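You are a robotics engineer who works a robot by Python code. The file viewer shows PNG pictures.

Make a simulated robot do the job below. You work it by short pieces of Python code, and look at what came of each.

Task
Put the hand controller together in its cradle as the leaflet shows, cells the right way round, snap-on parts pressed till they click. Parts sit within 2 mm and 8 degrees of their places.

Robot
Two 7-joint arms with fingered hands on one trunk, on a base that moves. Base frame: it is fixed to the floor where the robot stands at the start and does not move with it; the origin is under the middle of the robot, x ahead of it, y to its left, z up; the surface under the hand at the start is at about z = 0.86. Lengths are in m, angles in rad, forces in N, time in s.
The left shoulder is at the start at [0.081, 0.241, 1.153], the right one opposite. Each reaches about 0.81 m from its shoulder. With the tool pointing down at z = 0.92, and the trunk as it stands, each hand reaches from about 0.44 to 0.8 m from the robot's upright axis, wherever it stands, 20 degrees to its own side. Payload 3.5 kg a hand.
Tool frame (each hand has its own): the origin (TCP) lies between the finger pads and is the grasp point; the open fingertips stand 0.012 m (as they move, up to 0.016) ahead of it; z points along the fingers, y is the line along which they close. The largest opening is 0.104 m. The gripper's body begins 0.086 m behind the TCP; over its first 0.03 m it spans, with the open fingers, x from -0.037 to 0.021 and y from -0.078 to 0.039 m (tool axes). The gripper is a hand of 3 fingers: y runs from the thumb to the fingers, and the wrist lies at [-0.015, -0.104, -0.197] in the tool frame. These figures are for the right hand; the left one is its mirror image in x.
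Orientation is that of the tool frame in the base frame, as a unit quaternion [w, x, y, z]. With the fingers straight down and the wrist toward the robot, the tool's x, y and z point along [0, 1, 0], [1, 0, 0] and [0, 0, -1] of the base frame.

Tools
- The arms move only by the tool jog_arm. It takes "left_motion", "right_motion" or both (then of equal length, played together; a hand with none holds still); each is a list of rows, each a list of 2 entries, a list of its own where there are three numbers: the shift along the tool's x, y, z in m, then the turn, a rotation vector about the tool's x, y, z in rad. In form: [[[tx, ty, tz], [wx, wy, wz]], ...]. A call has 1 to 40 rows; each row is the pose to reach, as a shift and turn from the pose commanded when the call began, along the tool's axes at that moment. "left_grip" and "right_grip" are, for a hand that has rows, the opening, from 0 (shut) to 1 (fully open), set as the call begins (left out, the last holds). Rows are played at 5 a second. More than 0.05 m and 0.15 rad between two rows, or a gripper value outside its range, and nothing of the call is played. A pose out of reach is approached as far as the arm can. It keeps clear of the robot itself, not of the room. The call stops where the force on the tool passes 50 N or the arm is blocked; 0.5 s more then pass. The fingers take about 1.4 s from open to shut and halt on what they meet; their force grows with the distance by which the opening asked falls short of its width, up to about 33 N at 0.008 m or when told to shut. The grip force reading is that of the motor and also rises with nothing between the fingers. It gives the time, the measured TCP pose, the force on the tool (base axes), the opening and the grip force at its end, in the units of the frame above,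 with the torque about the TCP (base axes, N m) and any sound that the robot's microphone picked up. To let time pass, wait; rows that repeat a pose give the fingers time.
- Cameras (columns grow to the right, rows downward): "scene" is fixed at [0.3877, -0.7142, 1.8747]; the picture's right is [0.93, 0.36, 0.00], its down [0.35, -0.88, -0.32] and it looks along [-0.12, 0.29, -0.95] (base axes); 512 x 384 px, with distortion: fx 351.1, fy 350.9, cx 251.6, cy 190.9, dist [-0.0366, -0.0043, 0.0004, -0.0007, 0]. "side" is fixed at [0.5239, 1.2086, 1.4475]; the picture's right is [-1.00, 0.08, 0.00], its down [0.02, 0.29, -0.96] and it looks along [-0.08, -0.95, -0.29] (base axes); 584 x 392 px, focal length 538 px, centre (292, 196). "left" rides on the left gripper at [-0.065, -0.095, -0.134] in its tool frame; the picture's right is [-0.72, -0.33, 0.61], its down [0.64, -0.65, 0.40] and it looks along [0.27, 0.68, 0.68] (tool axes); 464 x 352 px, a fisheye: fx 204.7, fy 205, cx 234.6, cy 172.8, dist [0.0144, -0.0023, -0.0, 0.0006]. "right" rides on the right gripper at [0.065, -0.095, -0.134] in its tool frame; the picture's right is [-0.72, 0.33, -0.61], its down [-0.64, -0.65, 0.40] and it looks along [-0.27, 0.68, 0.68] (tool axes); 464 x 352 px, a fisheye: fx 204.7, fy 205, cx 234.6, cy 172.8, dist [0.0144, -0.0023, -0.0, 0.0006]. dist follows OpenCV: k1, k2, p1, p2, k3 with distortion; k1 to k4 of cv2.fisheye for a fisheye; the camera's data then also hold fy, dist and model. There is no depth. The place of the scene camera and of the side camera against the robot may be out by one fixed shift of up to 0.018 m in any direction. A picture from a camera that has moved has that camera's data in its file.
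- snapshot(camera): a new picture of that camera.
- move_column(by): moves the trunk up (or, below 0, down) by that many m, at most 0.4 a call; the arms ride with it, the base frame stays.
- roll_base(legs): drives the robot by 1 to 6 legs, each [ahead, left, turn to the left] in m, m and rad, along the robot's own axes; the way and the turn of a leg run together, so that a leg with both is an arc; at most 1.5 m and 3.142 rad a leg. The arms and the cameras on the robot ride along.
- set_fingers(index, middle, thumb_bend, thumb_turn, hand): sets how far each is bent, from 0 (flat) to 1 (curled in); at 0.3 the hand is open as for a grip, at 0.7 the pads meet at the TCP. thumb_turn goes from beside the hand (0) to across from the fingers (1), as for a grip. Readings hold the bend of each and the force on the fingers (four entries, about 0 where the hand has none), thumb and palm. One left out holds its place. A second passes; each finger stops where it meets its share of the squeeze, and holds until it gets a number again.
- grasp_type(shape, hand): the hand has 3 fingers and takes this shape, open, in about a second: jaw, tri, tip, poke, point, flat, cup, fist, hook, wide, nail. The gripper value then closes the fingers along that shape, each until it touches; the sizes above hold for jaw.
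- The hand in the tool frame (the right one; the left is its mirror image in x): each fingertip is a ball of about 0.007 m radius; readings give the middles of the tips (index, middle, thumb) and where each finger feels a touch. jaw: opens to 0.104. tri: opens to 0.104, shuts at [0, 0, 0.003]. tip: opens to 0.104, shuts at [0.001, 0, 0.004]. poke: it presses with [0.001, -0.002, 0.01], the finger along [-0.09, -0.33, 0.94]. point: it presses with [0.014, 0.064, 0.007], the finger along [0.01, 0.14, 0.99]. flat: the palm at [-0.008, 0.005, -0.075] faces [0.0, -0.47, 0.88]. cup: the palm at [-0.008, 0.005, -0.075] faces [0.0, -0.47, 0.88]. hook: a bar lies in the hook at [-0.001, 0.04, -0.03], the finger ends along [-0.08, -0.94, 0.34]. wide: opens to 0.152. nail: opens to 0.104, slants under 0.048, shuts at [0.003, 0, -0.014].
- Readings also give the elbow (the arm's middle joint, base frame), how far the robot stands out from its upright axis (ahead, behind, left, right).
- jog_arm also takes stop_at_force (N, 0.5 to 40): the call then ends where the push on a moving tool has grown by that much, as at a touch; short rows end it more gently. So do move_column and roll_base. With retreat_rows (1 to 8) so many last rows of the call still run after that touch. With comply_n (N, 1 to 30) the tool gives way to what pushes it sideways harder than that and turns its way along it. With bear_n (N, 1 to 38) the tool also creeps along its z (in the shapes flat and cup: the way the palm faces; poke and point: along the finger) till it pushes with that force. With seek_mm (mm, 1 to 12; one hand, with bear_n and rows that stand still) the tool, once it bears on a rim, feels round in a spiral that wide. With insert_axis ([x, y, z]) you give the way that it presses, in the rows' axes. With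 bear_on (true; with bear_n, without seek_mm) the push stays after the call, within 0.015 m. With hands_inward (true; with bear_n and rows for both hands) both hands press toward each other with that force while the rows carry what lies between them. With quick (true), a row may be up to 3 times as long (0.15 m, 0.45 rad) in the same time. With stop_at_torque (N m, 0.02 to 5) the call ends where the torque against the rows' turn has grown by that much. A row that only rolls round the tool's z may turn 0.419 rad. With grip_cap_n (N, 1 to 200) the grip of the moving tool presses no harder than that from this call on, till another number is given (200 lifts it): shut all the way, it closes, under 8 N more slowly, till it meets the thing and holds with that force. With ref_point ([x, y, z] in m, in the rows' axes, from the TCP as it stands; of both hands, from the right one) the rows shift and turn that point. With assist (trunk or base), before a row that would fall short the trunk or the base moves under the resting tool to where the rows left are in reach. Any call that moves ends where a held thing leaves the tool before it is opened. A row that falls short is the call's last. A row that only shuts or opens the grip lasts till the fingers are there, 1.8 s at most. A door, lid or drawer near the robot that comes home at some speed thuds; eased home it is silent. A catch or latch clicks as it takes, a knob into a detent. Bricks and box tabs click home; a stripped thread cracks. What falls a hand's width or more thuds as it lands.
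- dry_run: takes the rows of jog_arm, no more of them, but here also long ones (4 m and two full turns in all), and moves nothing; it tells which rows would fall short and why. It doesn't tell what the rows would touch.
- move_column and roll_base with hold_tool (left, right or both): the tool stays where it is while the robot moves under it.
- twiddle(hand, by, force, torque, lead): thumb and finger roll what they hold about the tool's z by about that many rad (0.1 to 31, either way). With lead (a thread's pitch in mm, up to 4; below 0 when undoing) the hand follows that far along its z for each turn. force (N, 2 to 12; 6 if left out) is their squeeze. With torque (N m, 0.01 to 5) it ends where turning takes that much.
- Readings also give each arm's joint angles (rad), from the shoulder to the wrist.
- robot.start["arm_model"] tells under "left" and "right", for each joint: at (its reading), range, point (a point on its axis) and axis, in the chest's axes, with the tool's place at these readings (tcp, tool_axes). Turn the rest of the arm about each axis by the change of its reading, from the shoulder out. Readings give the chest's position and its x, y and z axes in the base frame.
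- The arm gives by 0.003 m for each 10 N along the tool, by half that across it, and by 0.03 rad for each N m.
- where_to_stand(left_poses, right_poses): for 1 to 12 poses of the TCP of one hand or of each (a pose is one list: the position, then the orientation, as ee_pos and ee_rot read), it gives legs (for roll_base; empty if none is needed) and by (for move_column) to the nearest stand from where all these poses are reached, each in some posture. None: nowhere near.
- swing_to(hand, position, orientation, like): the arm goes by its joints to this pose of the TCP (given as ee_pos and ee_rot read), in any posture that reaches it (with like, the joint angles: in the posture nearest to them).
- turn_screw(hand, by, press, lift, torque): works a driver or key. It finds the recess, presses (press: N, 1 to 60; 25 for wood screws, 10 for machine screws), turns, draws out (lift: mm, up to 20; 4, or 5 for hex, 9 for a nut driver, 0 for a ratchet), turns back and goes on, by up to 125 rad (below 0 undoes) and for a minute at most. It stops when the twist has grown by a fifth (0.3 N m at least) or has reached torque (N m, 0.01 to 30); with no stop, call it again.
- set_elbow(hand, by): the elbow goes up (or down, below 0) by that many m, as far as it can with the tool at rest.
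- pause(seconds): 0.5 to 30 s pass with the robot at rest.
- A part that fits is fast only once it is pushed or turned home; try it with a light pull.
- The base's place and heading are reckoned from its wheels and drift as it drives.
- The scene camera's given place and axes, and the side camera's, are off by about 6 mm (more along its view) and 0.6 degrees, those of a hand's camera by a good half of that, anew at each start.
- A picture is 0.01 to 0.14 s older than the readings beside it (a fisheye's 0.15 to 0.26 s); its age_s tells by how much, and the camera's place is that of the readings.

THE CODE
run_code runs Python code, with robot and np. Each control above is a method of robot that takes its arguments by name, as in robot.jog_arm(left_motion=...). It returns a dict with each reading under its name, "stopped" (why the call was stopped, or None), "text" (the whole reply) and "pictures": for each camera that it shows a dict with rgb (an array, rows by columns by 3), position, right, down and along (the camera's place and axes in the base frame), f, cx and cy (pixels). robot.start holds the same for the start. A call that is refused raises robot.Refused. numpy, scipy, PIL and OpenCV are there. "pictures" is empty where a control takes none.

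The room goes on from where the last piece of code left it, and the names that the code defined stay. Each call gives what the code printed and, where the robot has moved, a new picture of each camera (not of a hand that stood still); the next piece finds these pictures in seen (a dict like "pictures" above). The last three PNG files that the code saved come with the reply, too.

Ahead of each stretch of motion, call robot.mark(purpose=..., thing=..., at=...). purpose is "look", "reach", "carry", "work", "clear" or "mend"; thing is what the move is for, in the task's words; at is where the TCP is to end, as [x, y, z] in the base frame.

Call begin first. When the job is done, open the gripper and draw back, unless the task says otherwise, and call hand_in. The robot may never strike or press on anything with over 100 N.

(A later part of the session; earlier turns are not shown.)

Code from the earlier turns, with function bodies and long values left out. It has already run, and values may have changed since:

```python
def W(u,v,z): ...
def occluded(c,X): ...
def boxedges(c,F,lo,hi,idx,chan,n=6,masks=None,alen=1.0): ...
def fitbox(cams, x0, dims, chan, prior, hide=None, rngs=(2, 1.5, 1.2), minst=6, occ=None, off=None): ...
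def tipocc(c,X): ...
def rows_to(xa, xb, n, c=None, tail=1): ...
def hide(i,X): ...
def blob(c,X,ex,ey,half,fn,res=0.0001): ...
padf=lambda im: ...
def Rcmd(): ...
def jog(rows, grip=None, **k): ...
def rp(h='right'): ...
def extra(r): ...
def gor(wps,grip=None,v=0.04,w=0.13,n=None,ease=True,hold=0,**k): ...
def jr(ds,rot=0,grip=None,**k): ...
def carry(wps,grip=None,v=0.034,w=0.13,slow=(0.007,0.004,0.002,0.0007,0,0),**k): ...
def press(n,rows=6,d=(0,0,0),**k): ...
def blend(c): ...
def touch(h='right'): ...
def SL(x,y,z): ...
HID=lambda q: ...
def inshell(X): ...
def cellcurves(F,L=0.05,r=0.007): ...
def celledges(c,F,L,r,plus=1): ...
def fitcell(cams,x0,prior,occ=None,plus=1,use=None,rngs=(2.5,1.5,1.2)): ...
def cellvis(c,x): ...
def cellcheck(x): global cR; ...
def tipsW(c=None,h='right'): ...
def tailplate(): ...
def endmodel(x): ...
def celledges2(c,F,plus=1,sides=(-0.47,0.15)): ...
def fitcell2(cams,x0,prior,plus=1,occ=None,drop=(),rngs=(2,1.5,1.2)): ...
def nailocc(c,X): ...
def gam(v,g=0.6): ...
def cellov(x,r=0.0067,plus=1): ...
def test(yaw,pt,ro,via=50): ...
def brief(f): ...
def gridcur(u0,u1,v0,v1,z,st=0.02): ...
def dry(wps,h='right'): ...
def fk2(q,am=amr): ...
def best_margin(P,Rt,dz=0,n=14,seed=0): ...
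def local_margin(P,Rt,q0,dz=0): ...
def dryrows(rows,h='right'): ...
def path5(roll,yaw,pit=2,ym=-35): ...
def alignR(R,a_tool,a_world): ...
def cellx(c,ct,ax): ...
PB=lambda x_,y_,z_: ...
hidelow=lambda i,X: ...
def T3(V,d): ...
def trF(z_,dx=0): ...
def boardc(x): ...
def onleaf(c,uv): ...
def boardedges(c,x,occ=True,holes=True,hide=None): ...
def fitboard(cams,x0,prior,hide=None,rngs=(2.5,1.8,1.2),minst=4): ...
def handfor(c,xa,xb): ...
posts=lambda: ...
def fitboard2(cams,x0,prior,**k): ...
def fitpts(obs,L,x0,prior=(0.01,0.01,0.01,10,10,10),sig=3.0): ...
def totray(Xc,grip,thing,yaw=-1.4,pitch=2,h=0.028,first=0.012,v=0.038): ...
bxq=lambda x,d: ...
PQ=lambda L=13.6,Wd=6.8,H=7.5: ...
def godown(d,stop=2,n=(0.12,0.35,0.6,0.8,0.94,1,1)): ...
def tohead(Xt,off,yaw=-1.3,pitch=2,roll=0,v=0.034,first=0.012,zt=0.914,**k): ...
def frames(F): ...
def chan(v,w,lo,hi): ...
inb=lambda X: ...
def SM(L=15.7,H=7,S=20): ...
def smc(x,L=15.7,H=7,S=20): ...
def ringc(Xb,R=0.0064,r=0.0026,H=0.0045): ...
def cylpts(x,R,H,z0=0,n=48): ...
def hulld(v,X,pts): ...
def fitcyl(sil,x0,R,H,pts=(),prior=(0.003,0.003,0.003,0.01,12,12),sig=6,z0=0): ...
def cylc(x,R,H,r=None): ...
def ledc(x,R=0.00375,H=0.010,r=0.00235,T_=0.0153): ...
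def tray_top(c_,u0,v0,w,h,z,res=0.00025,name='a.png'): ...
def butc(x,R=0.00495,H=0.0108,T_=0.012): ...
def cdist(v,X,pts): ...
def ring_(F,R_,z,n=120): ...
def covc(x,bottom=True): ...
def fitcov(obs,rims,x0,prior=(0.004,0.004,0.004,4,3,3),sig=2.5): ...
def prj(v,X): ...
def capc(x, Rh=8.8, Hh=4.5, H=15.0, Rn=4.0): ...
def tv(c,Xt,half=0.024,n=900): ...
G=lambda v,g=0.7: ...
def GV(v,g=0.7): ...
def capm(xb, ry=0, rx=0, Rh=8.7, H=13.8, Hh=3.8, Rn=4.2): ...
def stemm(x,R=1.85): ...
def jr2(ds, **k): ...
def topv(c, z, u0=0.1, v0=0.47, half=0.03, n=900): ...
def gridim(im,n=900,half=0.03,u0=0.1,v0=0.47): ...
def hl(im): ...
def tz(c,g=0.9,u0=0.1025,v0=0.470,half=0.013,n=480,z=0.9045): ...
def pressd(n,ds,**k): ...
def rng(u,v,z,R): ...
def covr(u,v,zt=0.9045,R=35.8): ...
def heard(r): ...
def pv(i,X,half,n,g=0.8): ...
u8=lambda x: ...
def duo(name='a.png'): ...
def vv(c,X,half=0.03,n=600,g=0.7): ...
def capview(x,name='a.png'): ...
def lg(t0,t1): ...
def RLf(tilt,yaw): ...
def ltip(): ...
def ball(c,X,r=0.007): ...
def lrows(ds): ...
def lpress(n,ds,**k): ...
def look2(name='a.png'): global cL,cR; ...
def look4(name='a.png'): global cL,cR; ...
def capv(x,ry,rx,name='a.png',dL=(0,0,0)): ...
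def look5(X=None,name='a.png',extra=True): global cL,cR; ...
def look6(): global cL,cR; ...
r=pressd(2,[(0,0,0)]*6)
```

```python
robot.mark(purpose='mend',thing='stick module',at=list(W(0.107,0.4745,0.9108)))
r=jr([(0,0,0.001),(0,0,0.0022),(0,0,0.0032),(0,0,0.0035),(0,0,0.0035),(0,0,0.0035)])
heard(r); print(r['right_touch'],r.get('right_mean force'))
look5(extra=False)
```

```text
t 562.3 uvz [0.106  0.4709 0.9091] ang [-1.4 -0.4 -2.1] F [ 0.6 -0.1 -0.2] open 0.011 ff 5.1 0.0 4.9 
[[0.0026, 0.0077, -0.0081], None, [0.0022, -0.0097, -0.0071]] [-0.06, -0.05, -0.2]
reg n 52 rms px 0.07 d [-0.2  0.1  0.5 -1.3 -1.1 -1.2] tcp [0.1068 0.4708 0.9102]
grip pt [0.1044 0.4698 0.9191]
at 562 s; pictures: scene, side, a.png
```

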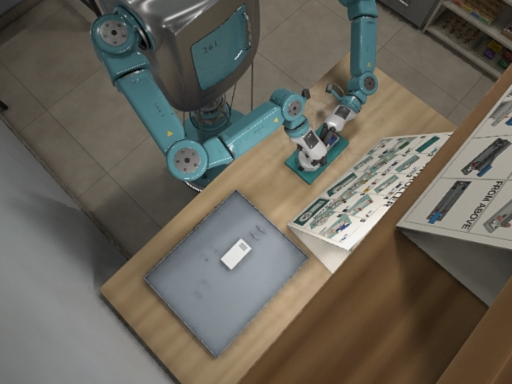

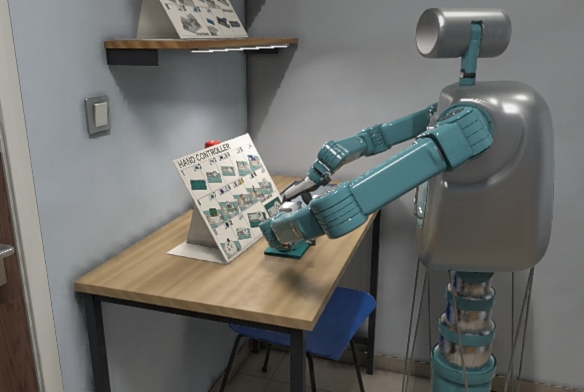

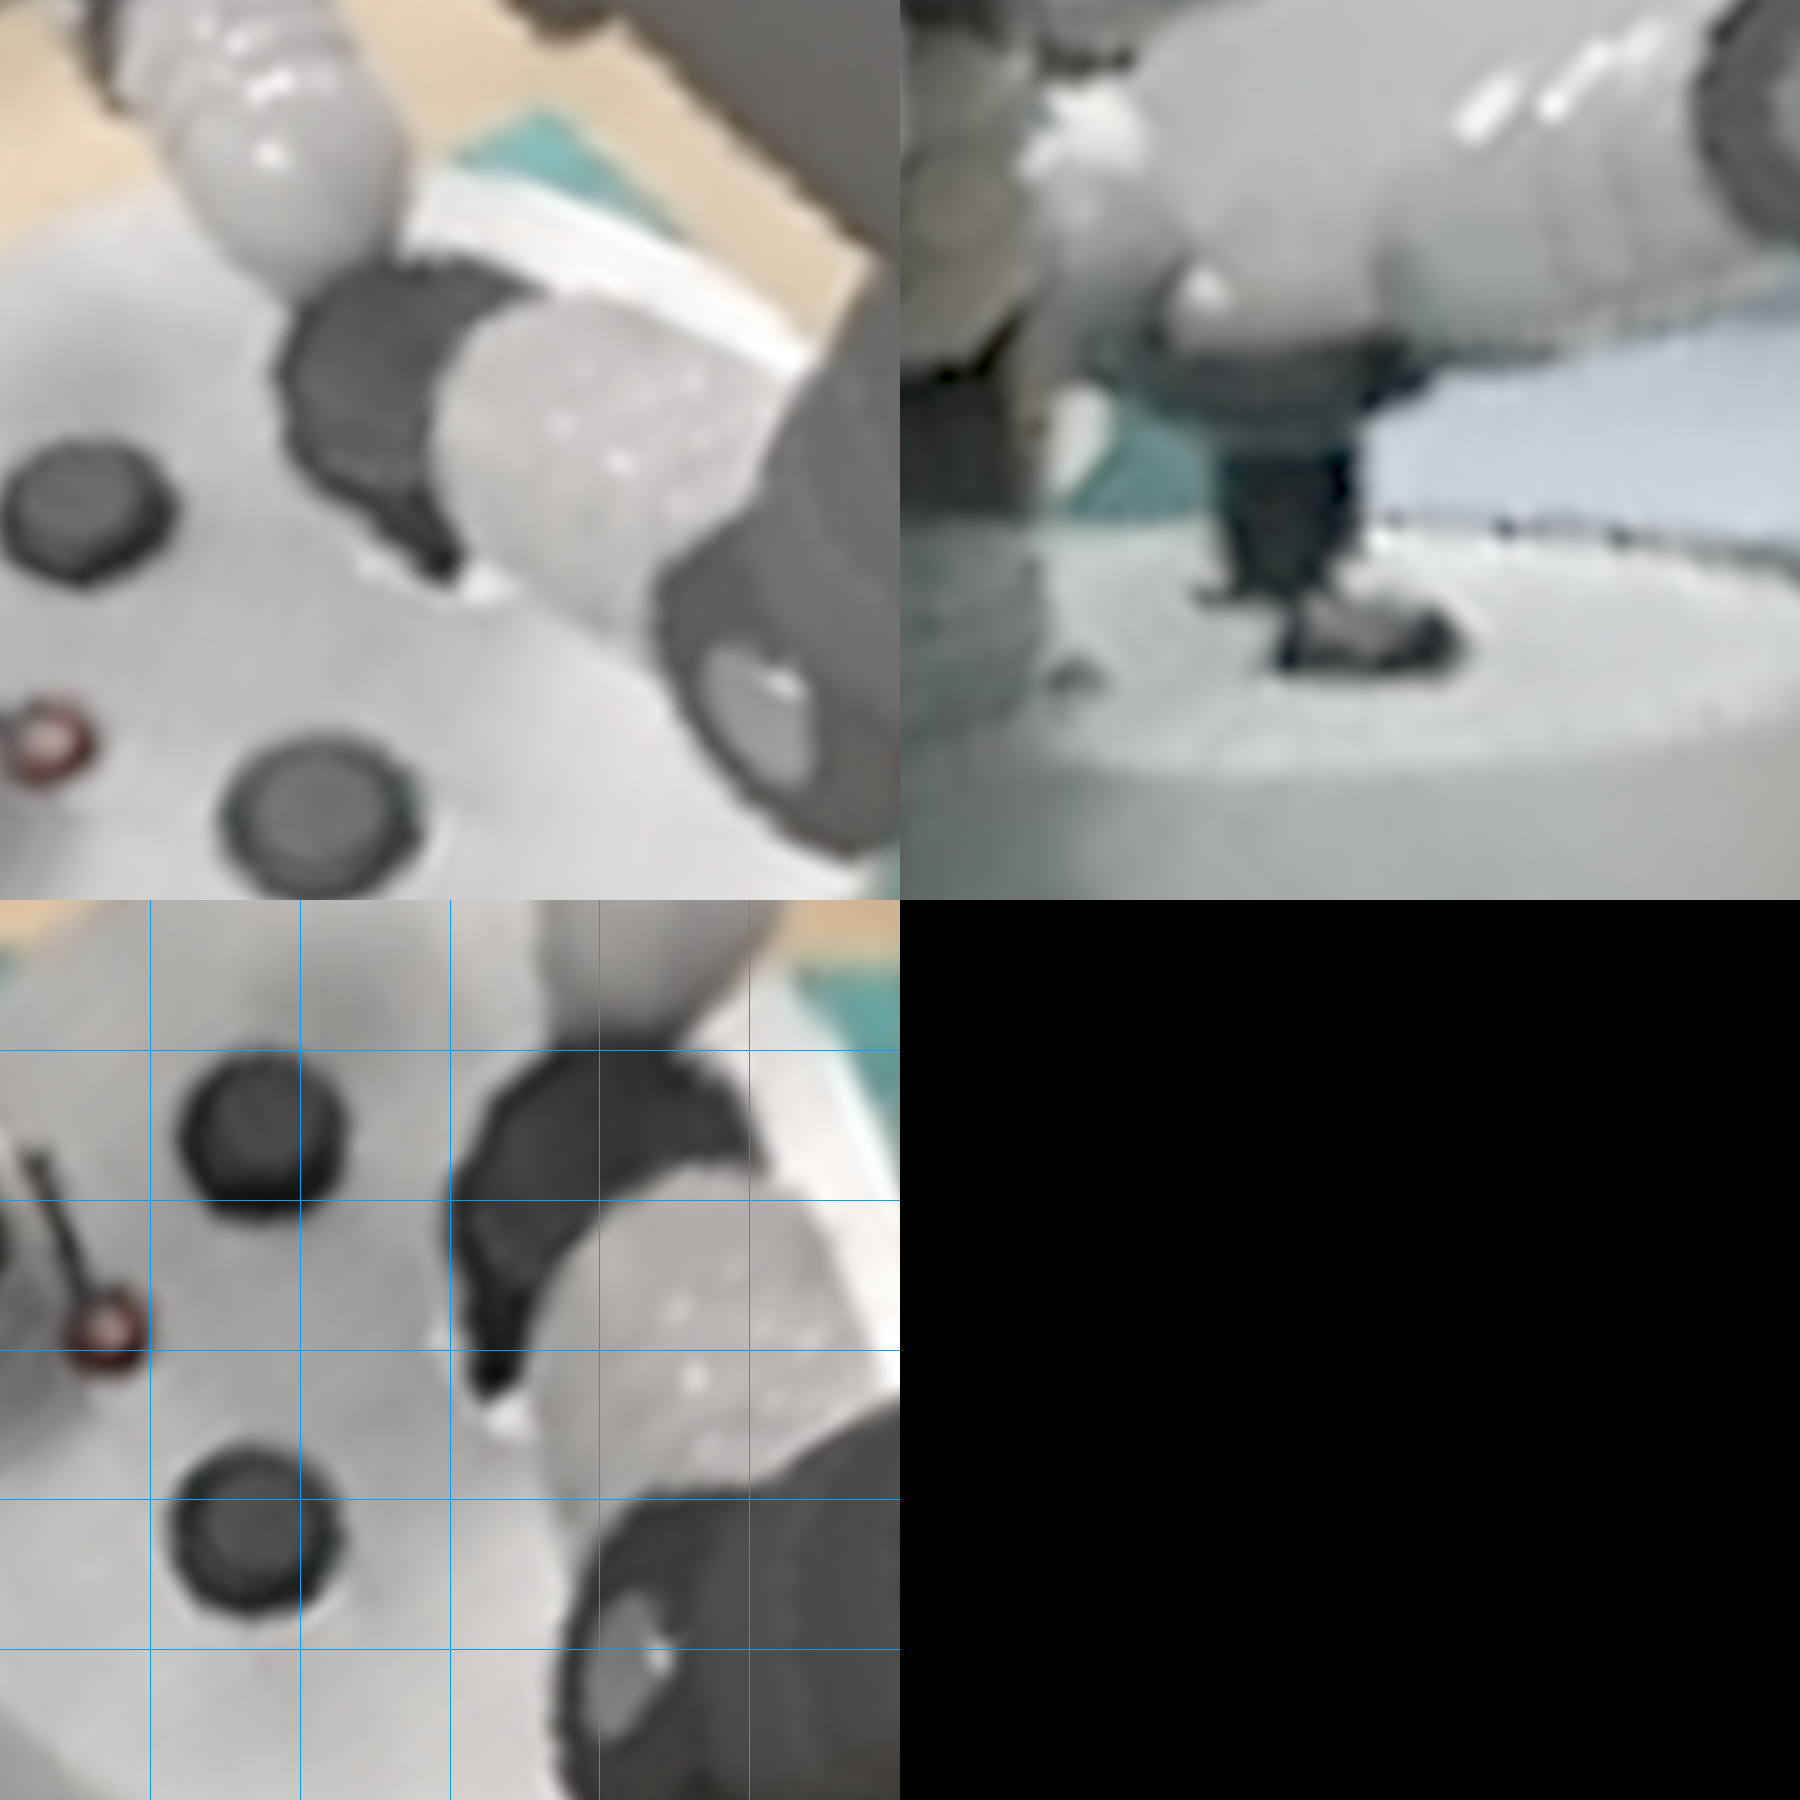

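```python
r=jr2([(0,0.0006,0.0004,1),(0,0.0014,0.0006,2),(0,0.0023,0.0006,3),(0,0.0032,0.0006,3),(0,0.0038,0.0006,3),(0,0.0038,0.0006,3),(0,0.0038,0.0006,3)],stop_at_force=2.6)
heard(r); print(r['right_touch'],r.get('right_mean force'))
look5(extra=False)
```

```text
t 564.3 uvz [0.1076 0.4738 0.9114] ang [-1.4 -0.1  0.9] F [-0.1 -1.6 -2.3] open 0.0103 ff 4.0 0.0 5.4 
[[0.0022, 0.0078, -0.0071], None, [0.0022, -0.0107, -0.0071]] [-1.18, 0.5, -0.98]
reg n 57 rms px 0.10 d [ 0.5 -0.5  0.6  0.4 -0.6  0.1] tcp [0.1074 0.4737 0.9113]
grip pt [0.105  0.4722 0.9201]
at 564 s; pictures: scene, side, a.png
```

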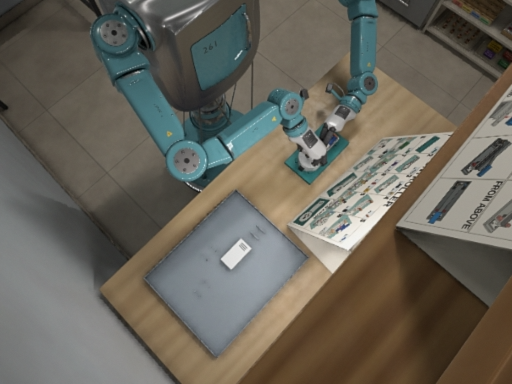

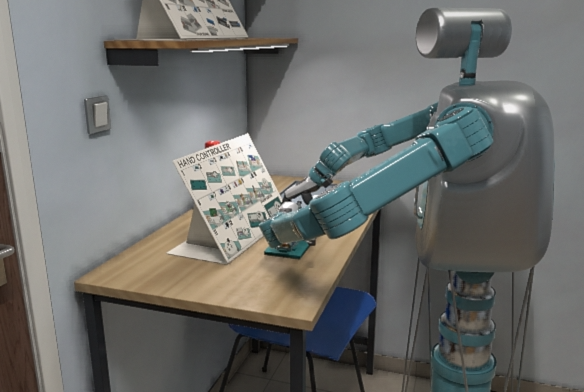

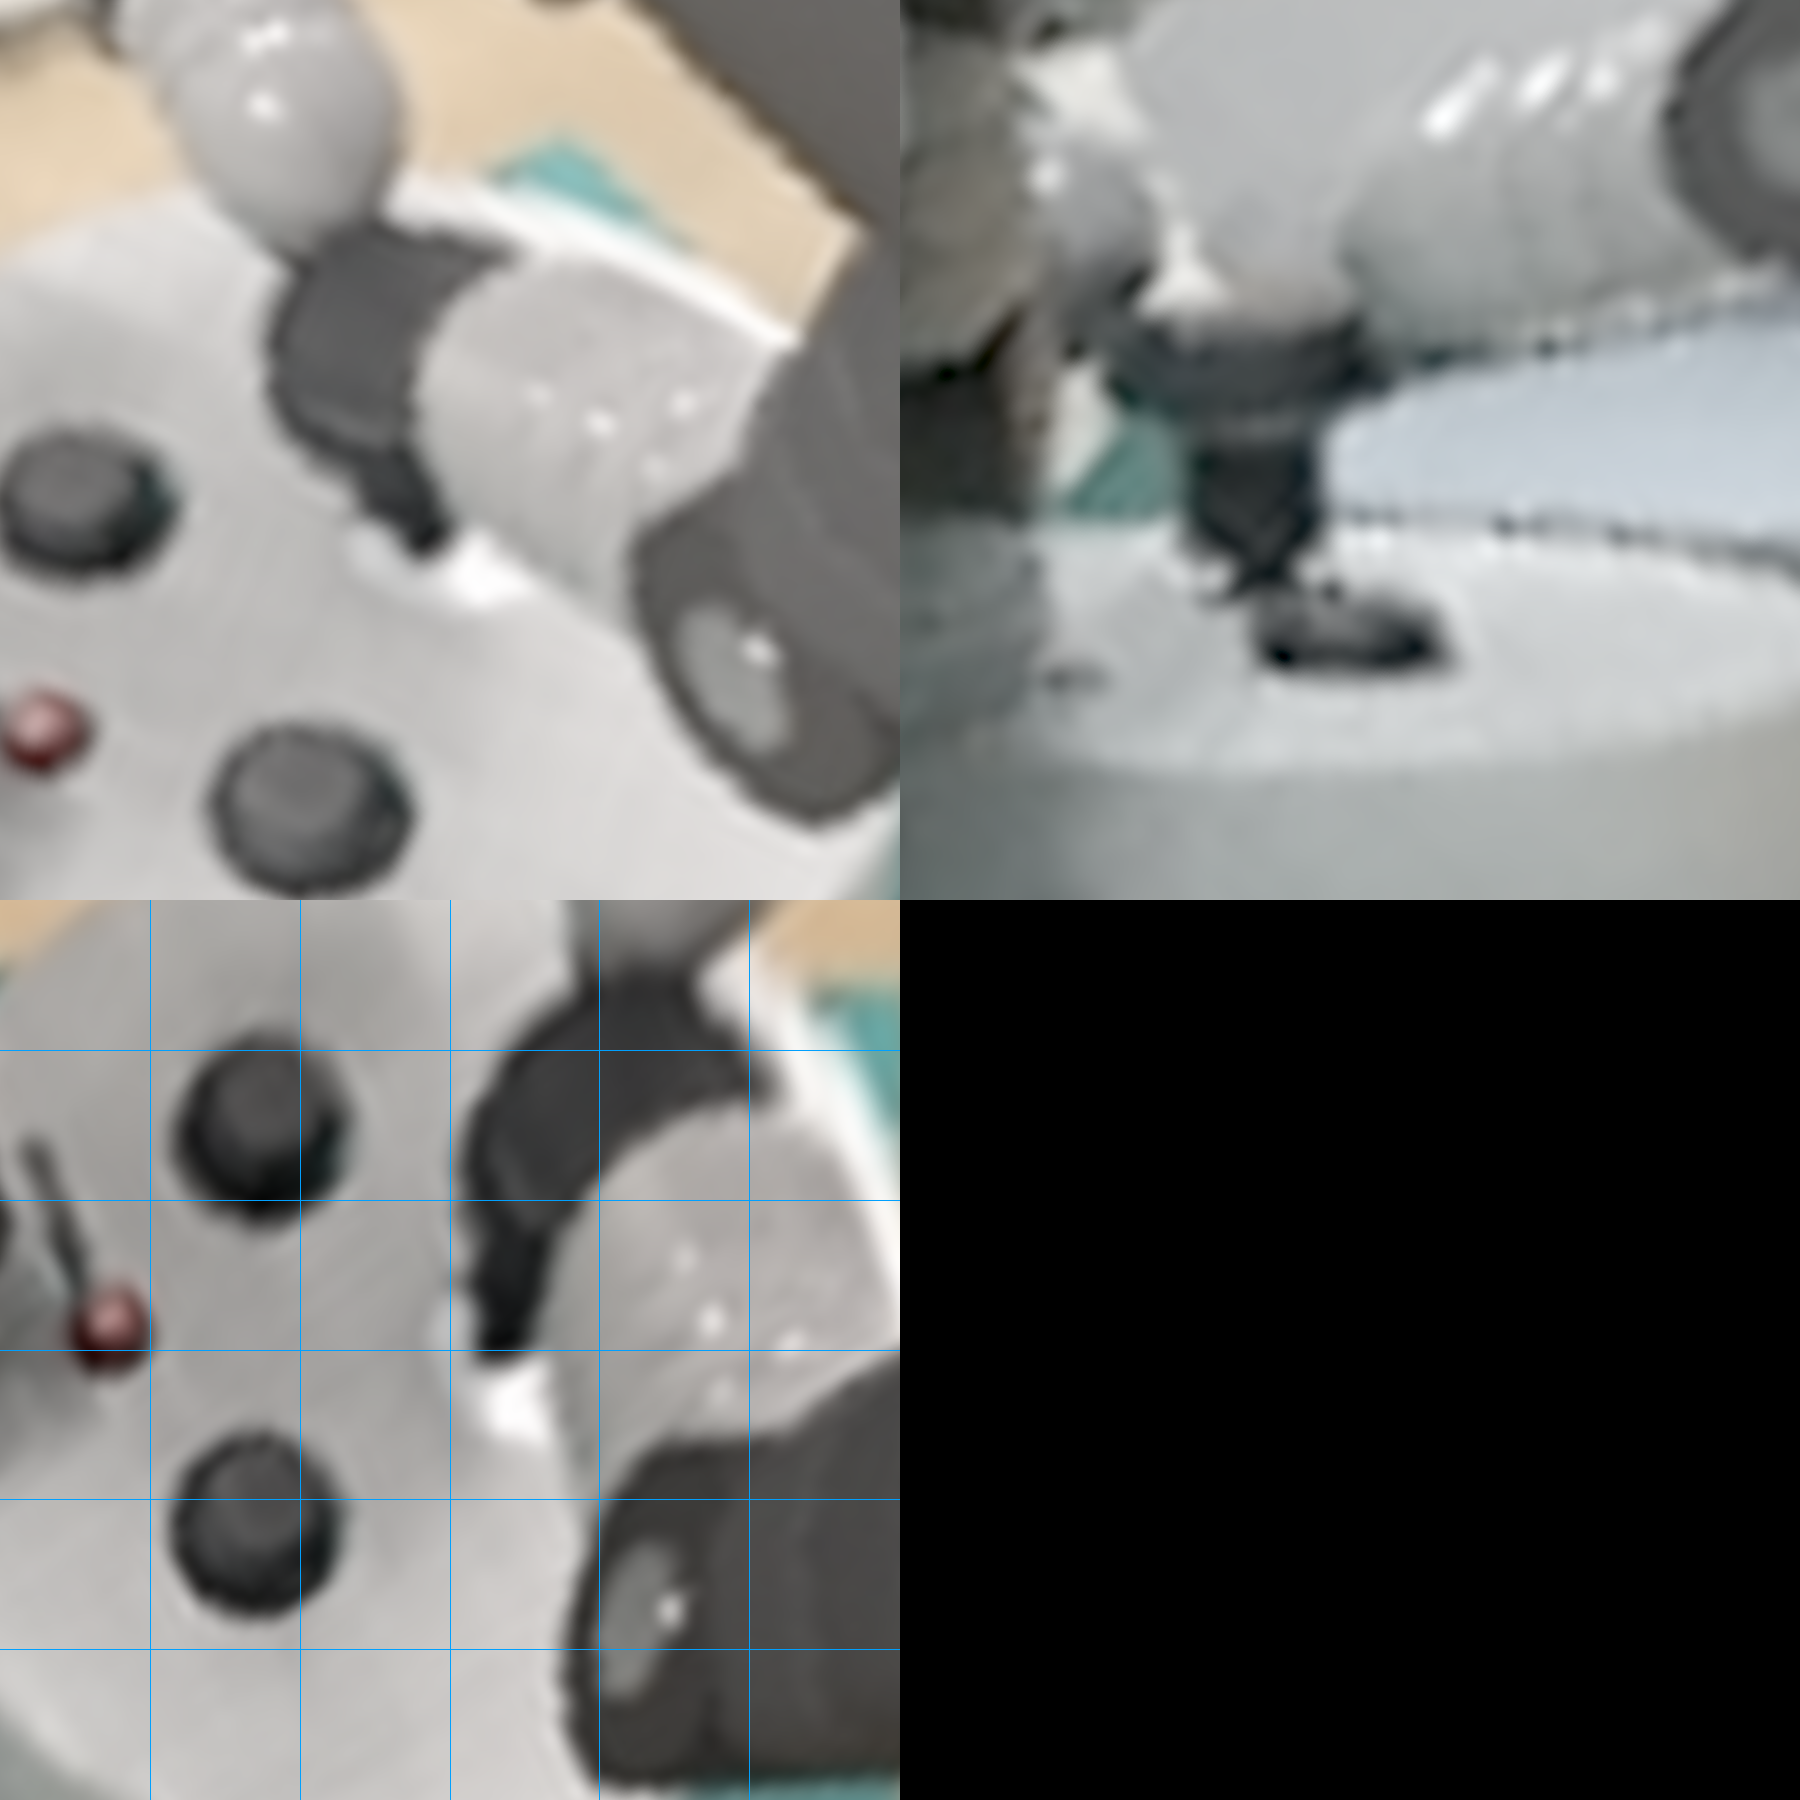

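```python
r=jr([(0,0,0),(0,0.0002,0.0006),(0,0.0004,0.0013),(0,0.0006,0.002),(0,0.0006,0.002),(0,0.0006,0.002),(0,0.0006,0.002)],grip=0,grip_cap_n=7.5)
heard(r); print(r['right_touch'],r.get('right_mean force'))
look5(extra=False)
```

```text
t 566.2 uvz [0.1069 0.4744 0.9143] ang [-1.4 -0.1  0.9] F [ 1.1 -0.6 -0.8] open 0.0102 ff 3.9 0.0 4.2 
   | heard: pop
[[0.0028, 0.0082, -0.0065], None, [0.0035, -0.0106, -0.0076]] [-0.69, 0.02, -0.18]
reg n 58 rms px 0.08 d [ 0.6 -1.3  1.9 -0.8 -1.  -1.1] tcp [0.1075 0.4747 0.9142]
grip pt [0.1051 0.4732 0.923 ]
at 566 s; pictures: scene, side, a.png
```

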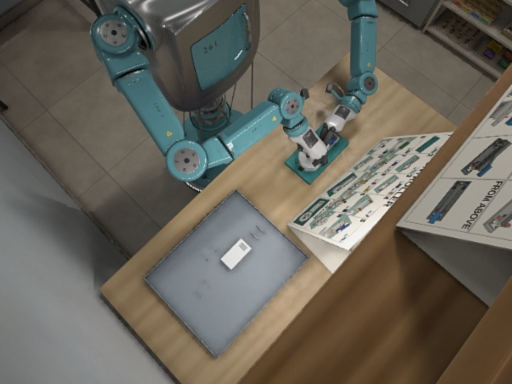

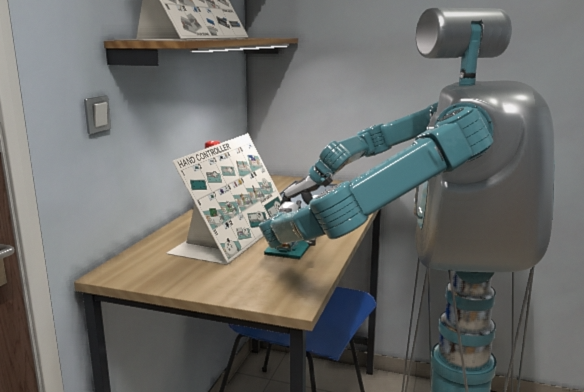

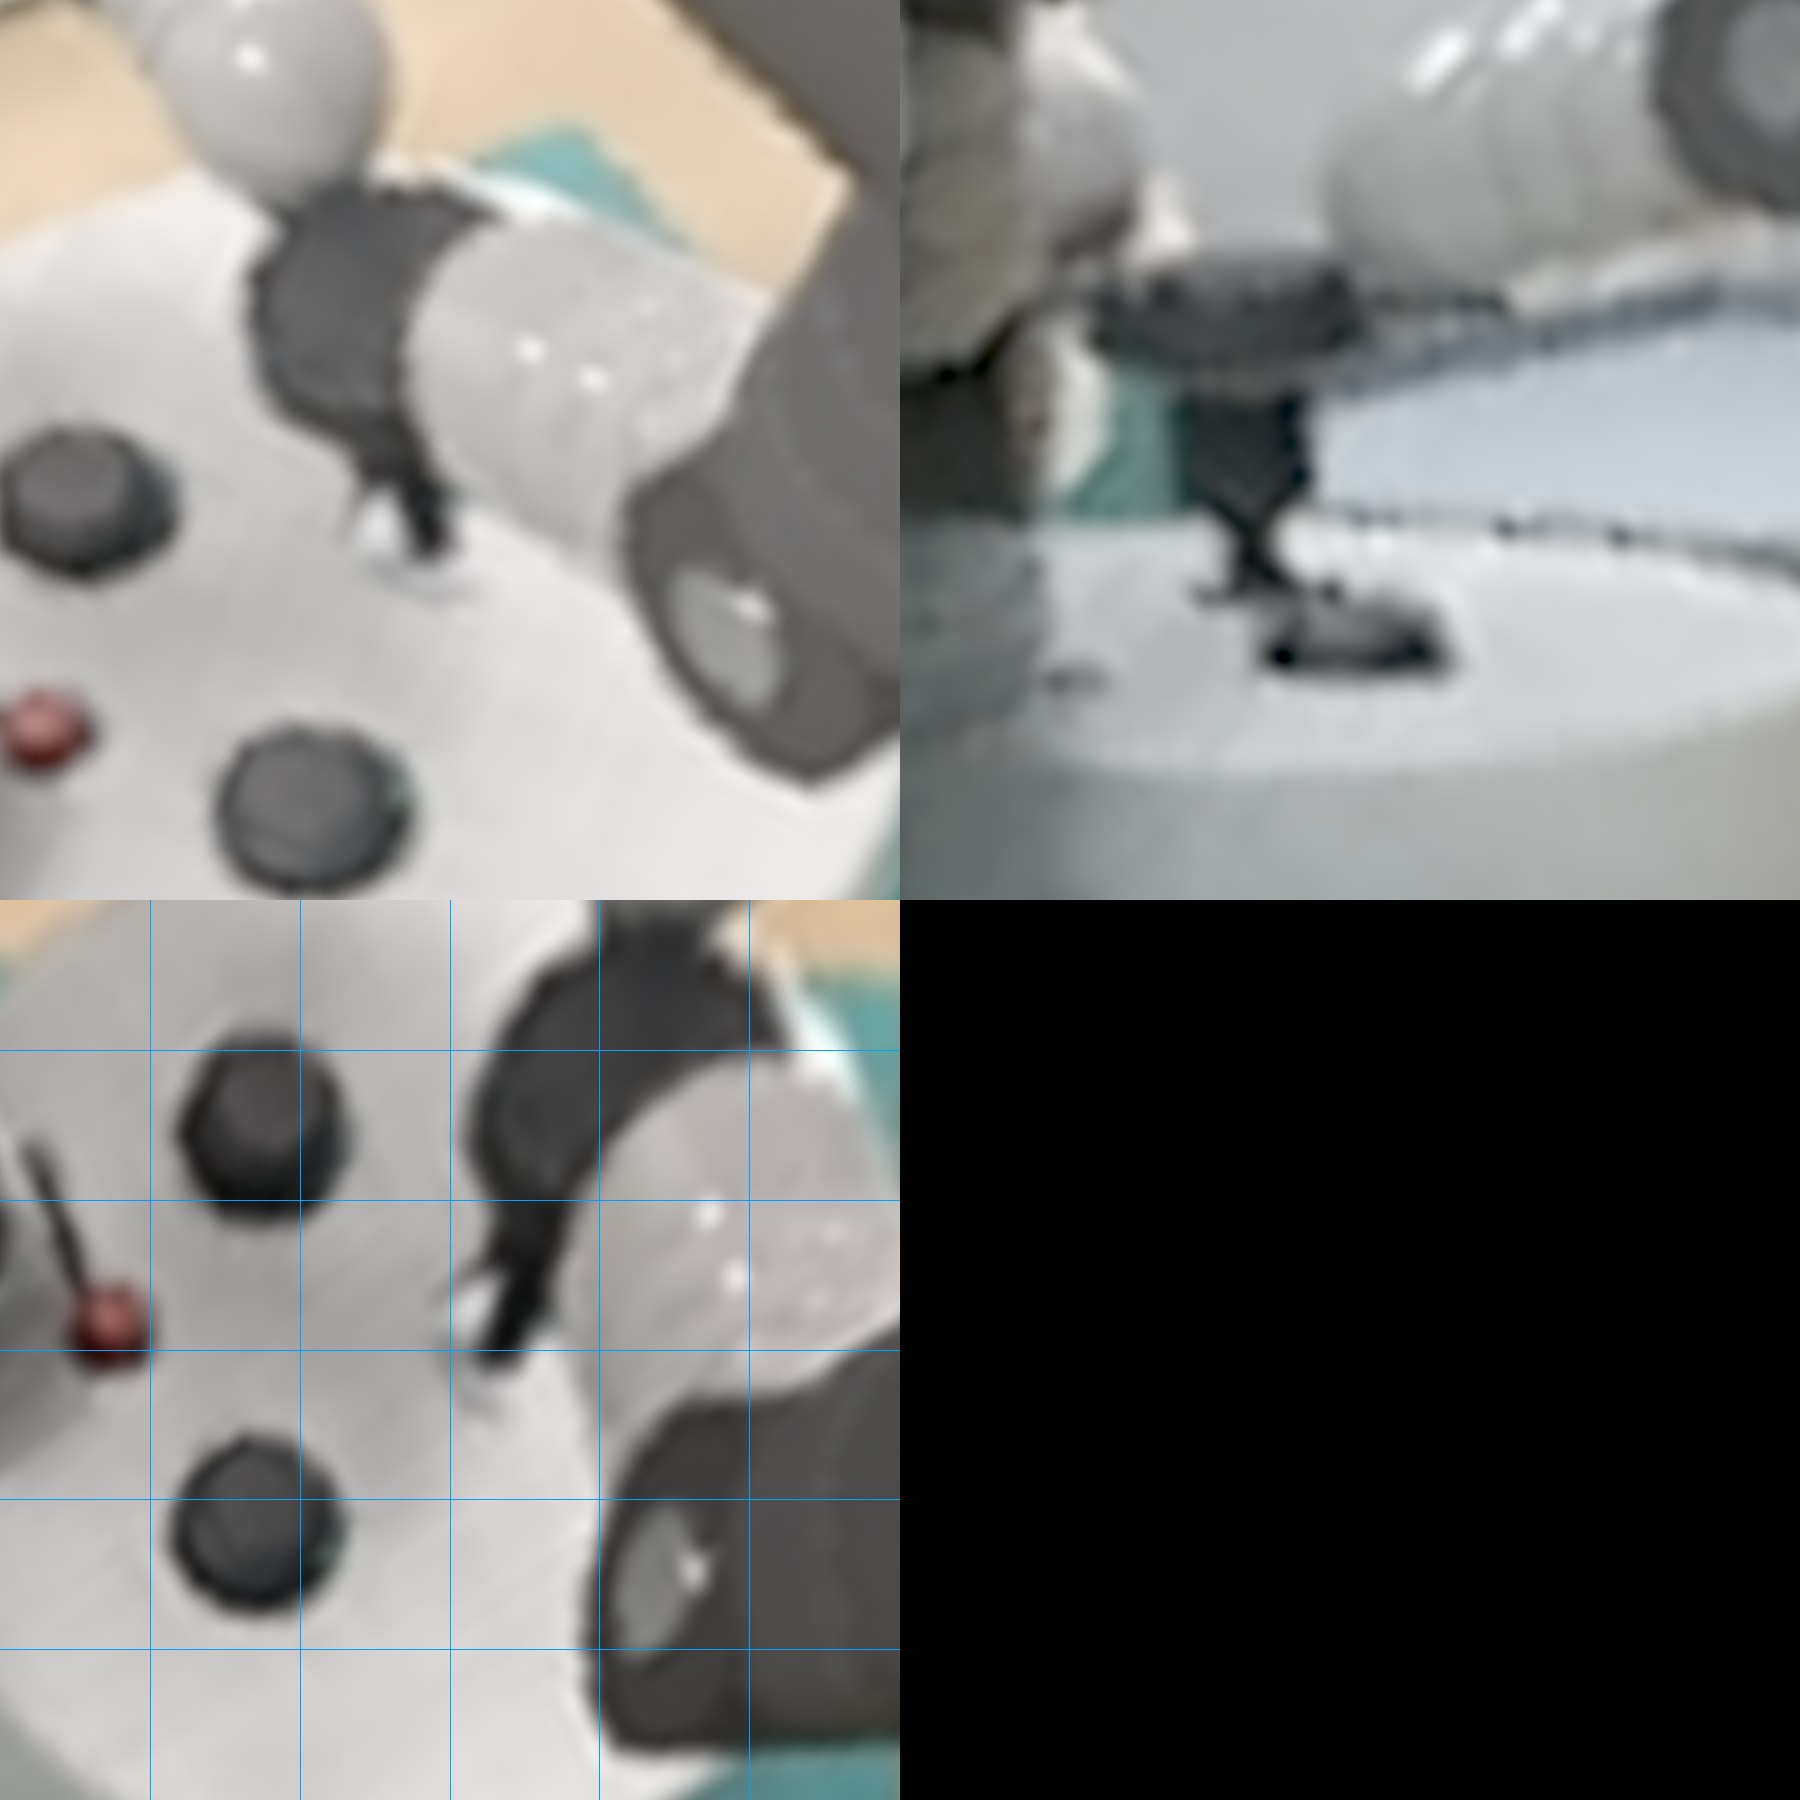

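```python
robot.mark(purpose='mend',thing='stick module',at=list(W(0.107,0.4718,0.9125)))
r=jr2([(-0.0001,-0.0008,-0.0003,-0.3),(-0.0003,-0.0017,-0.0008,-0.6),(-0.0005,-0.0026,-0.0013,-1),(-0.0005,-0.003,-0.0016,-1),(-0.0005,-0.003,-0.0016,-1),(-0.0005,-0.003,-0.0016,-1)],grip_cap_n=4.5)
heard(r); print(r['right_touch'],r.get('right_mean force'))
look5(extra=False)
```

```text
t 568.0 uvz [0.1064 0.4717 0.9132] ang [-1.5 -0.1  0.3] F [ 0.4  0.7 -0.2] open 0.0107 ff 3.2 0.1 3.1 
[[0.0027, 0.0079, -0.0074], None, [0.003, -0.0104, -0.0071]] [-0.16, -0.05, 0.12]
reg n 58 rms px 0.07 d [ 0.4  0.1  0.9 -0.3 -0.7 -1.3] tcp [0.1068 0.4723 0.9126]
grip pt [0.1044 0.471  0.9214]
at 568 s; pictures: scene, side, a.png
```

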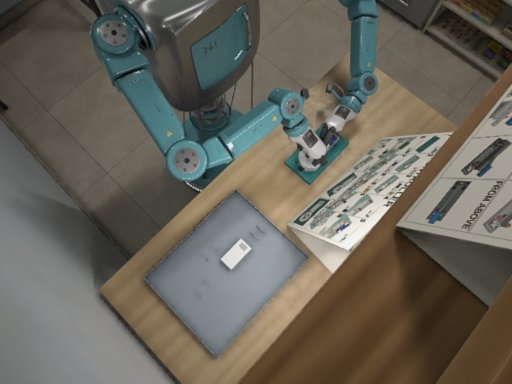

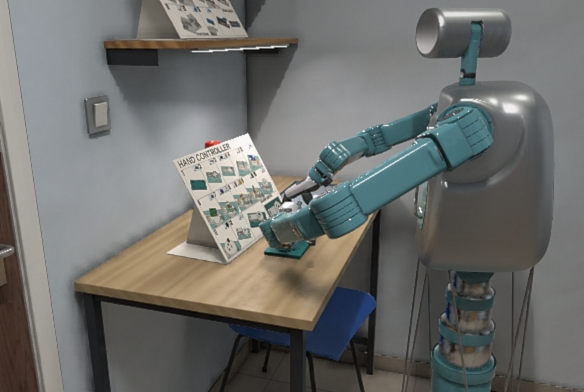

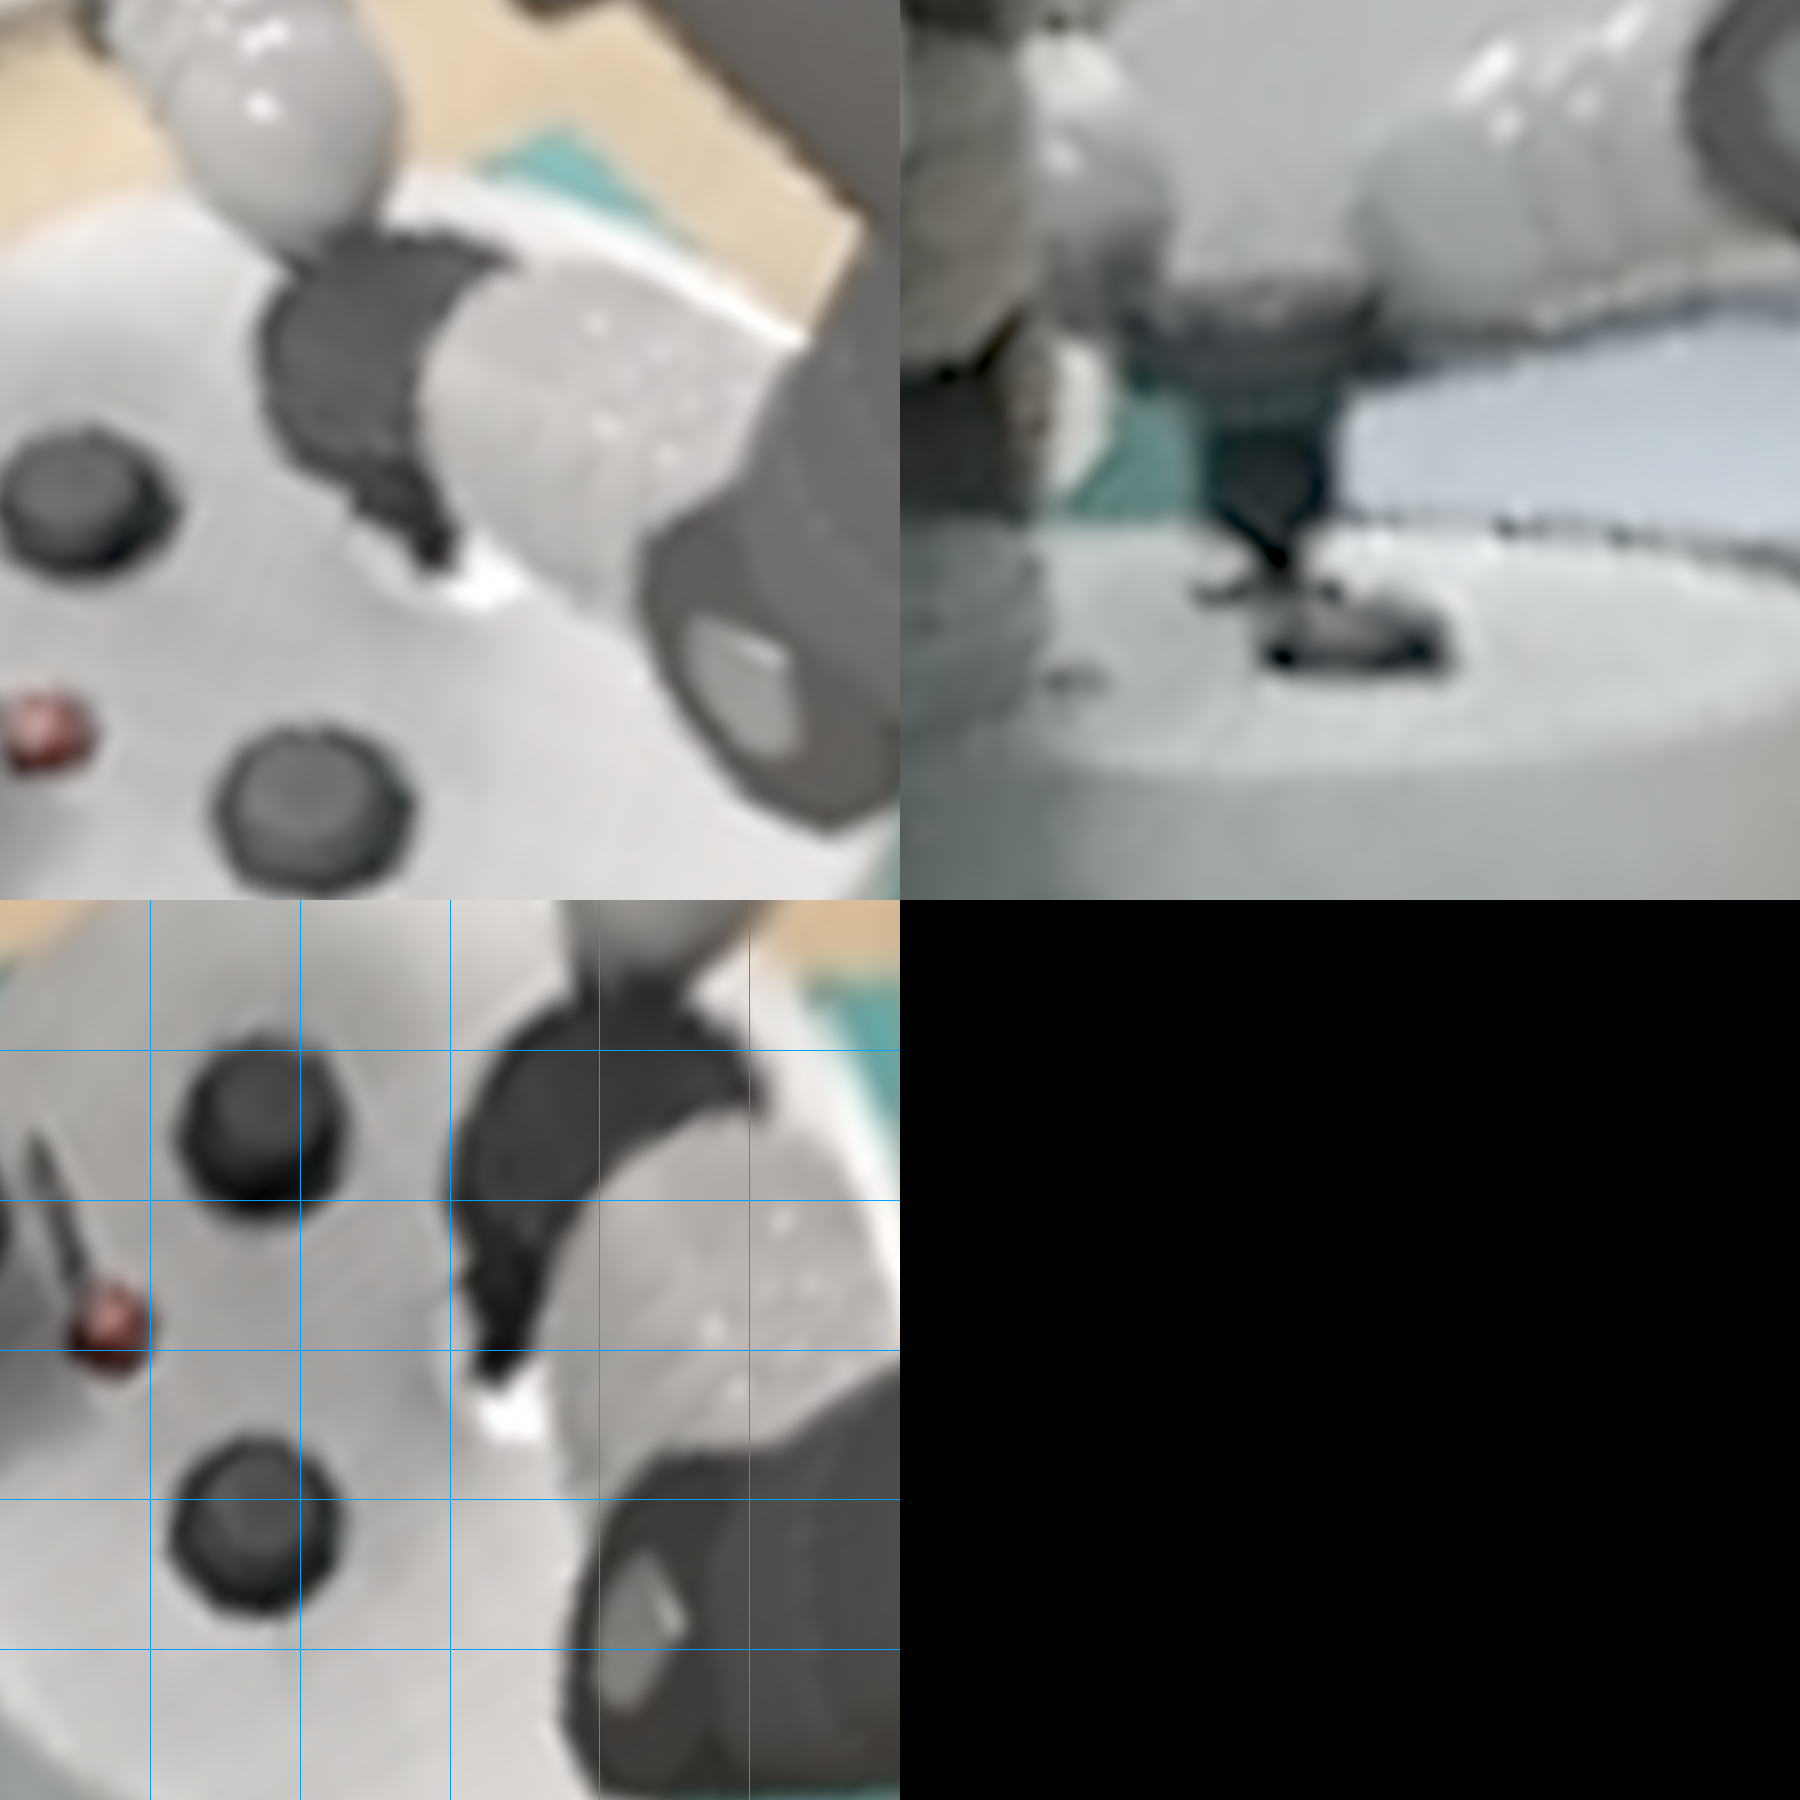

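```python
r=pressd(2,[(0,-0.0003,0),(0.0001,-0.0006,0),(0.0002,-0.0007,0),(0.0002,-0.0007,0),(0.0002,-0.0007,0),(0.0002,-0.0007,0),(0.0002,-0.0007,0)])
heard(r); print(r['right_touch'],r.get('right_mean force'))
look5(extra=False)
```

```text
t 569.9 uvz [0.1065 0.4711 0.9119] ang [-1.5 -0.1  0.3] F [0.8 0.5 1.6] open 0.0113 ff 4.3 0.0 4.0 
[[0.003, 0.0081, -0.0072], None, [0.004, -0.0109, -0.0075]] [-0.3, -0.64, 1.37]
reg n 54 rms px 0.10 d [-0.2 -0.1  0.9 -0.4 -1.3 -1.5] tcp [0.1069 0.4716 0.9105]
grip pt [0.1045 0.4703 0.9193]
at 570 s; pictures: scene, side, a.png
```

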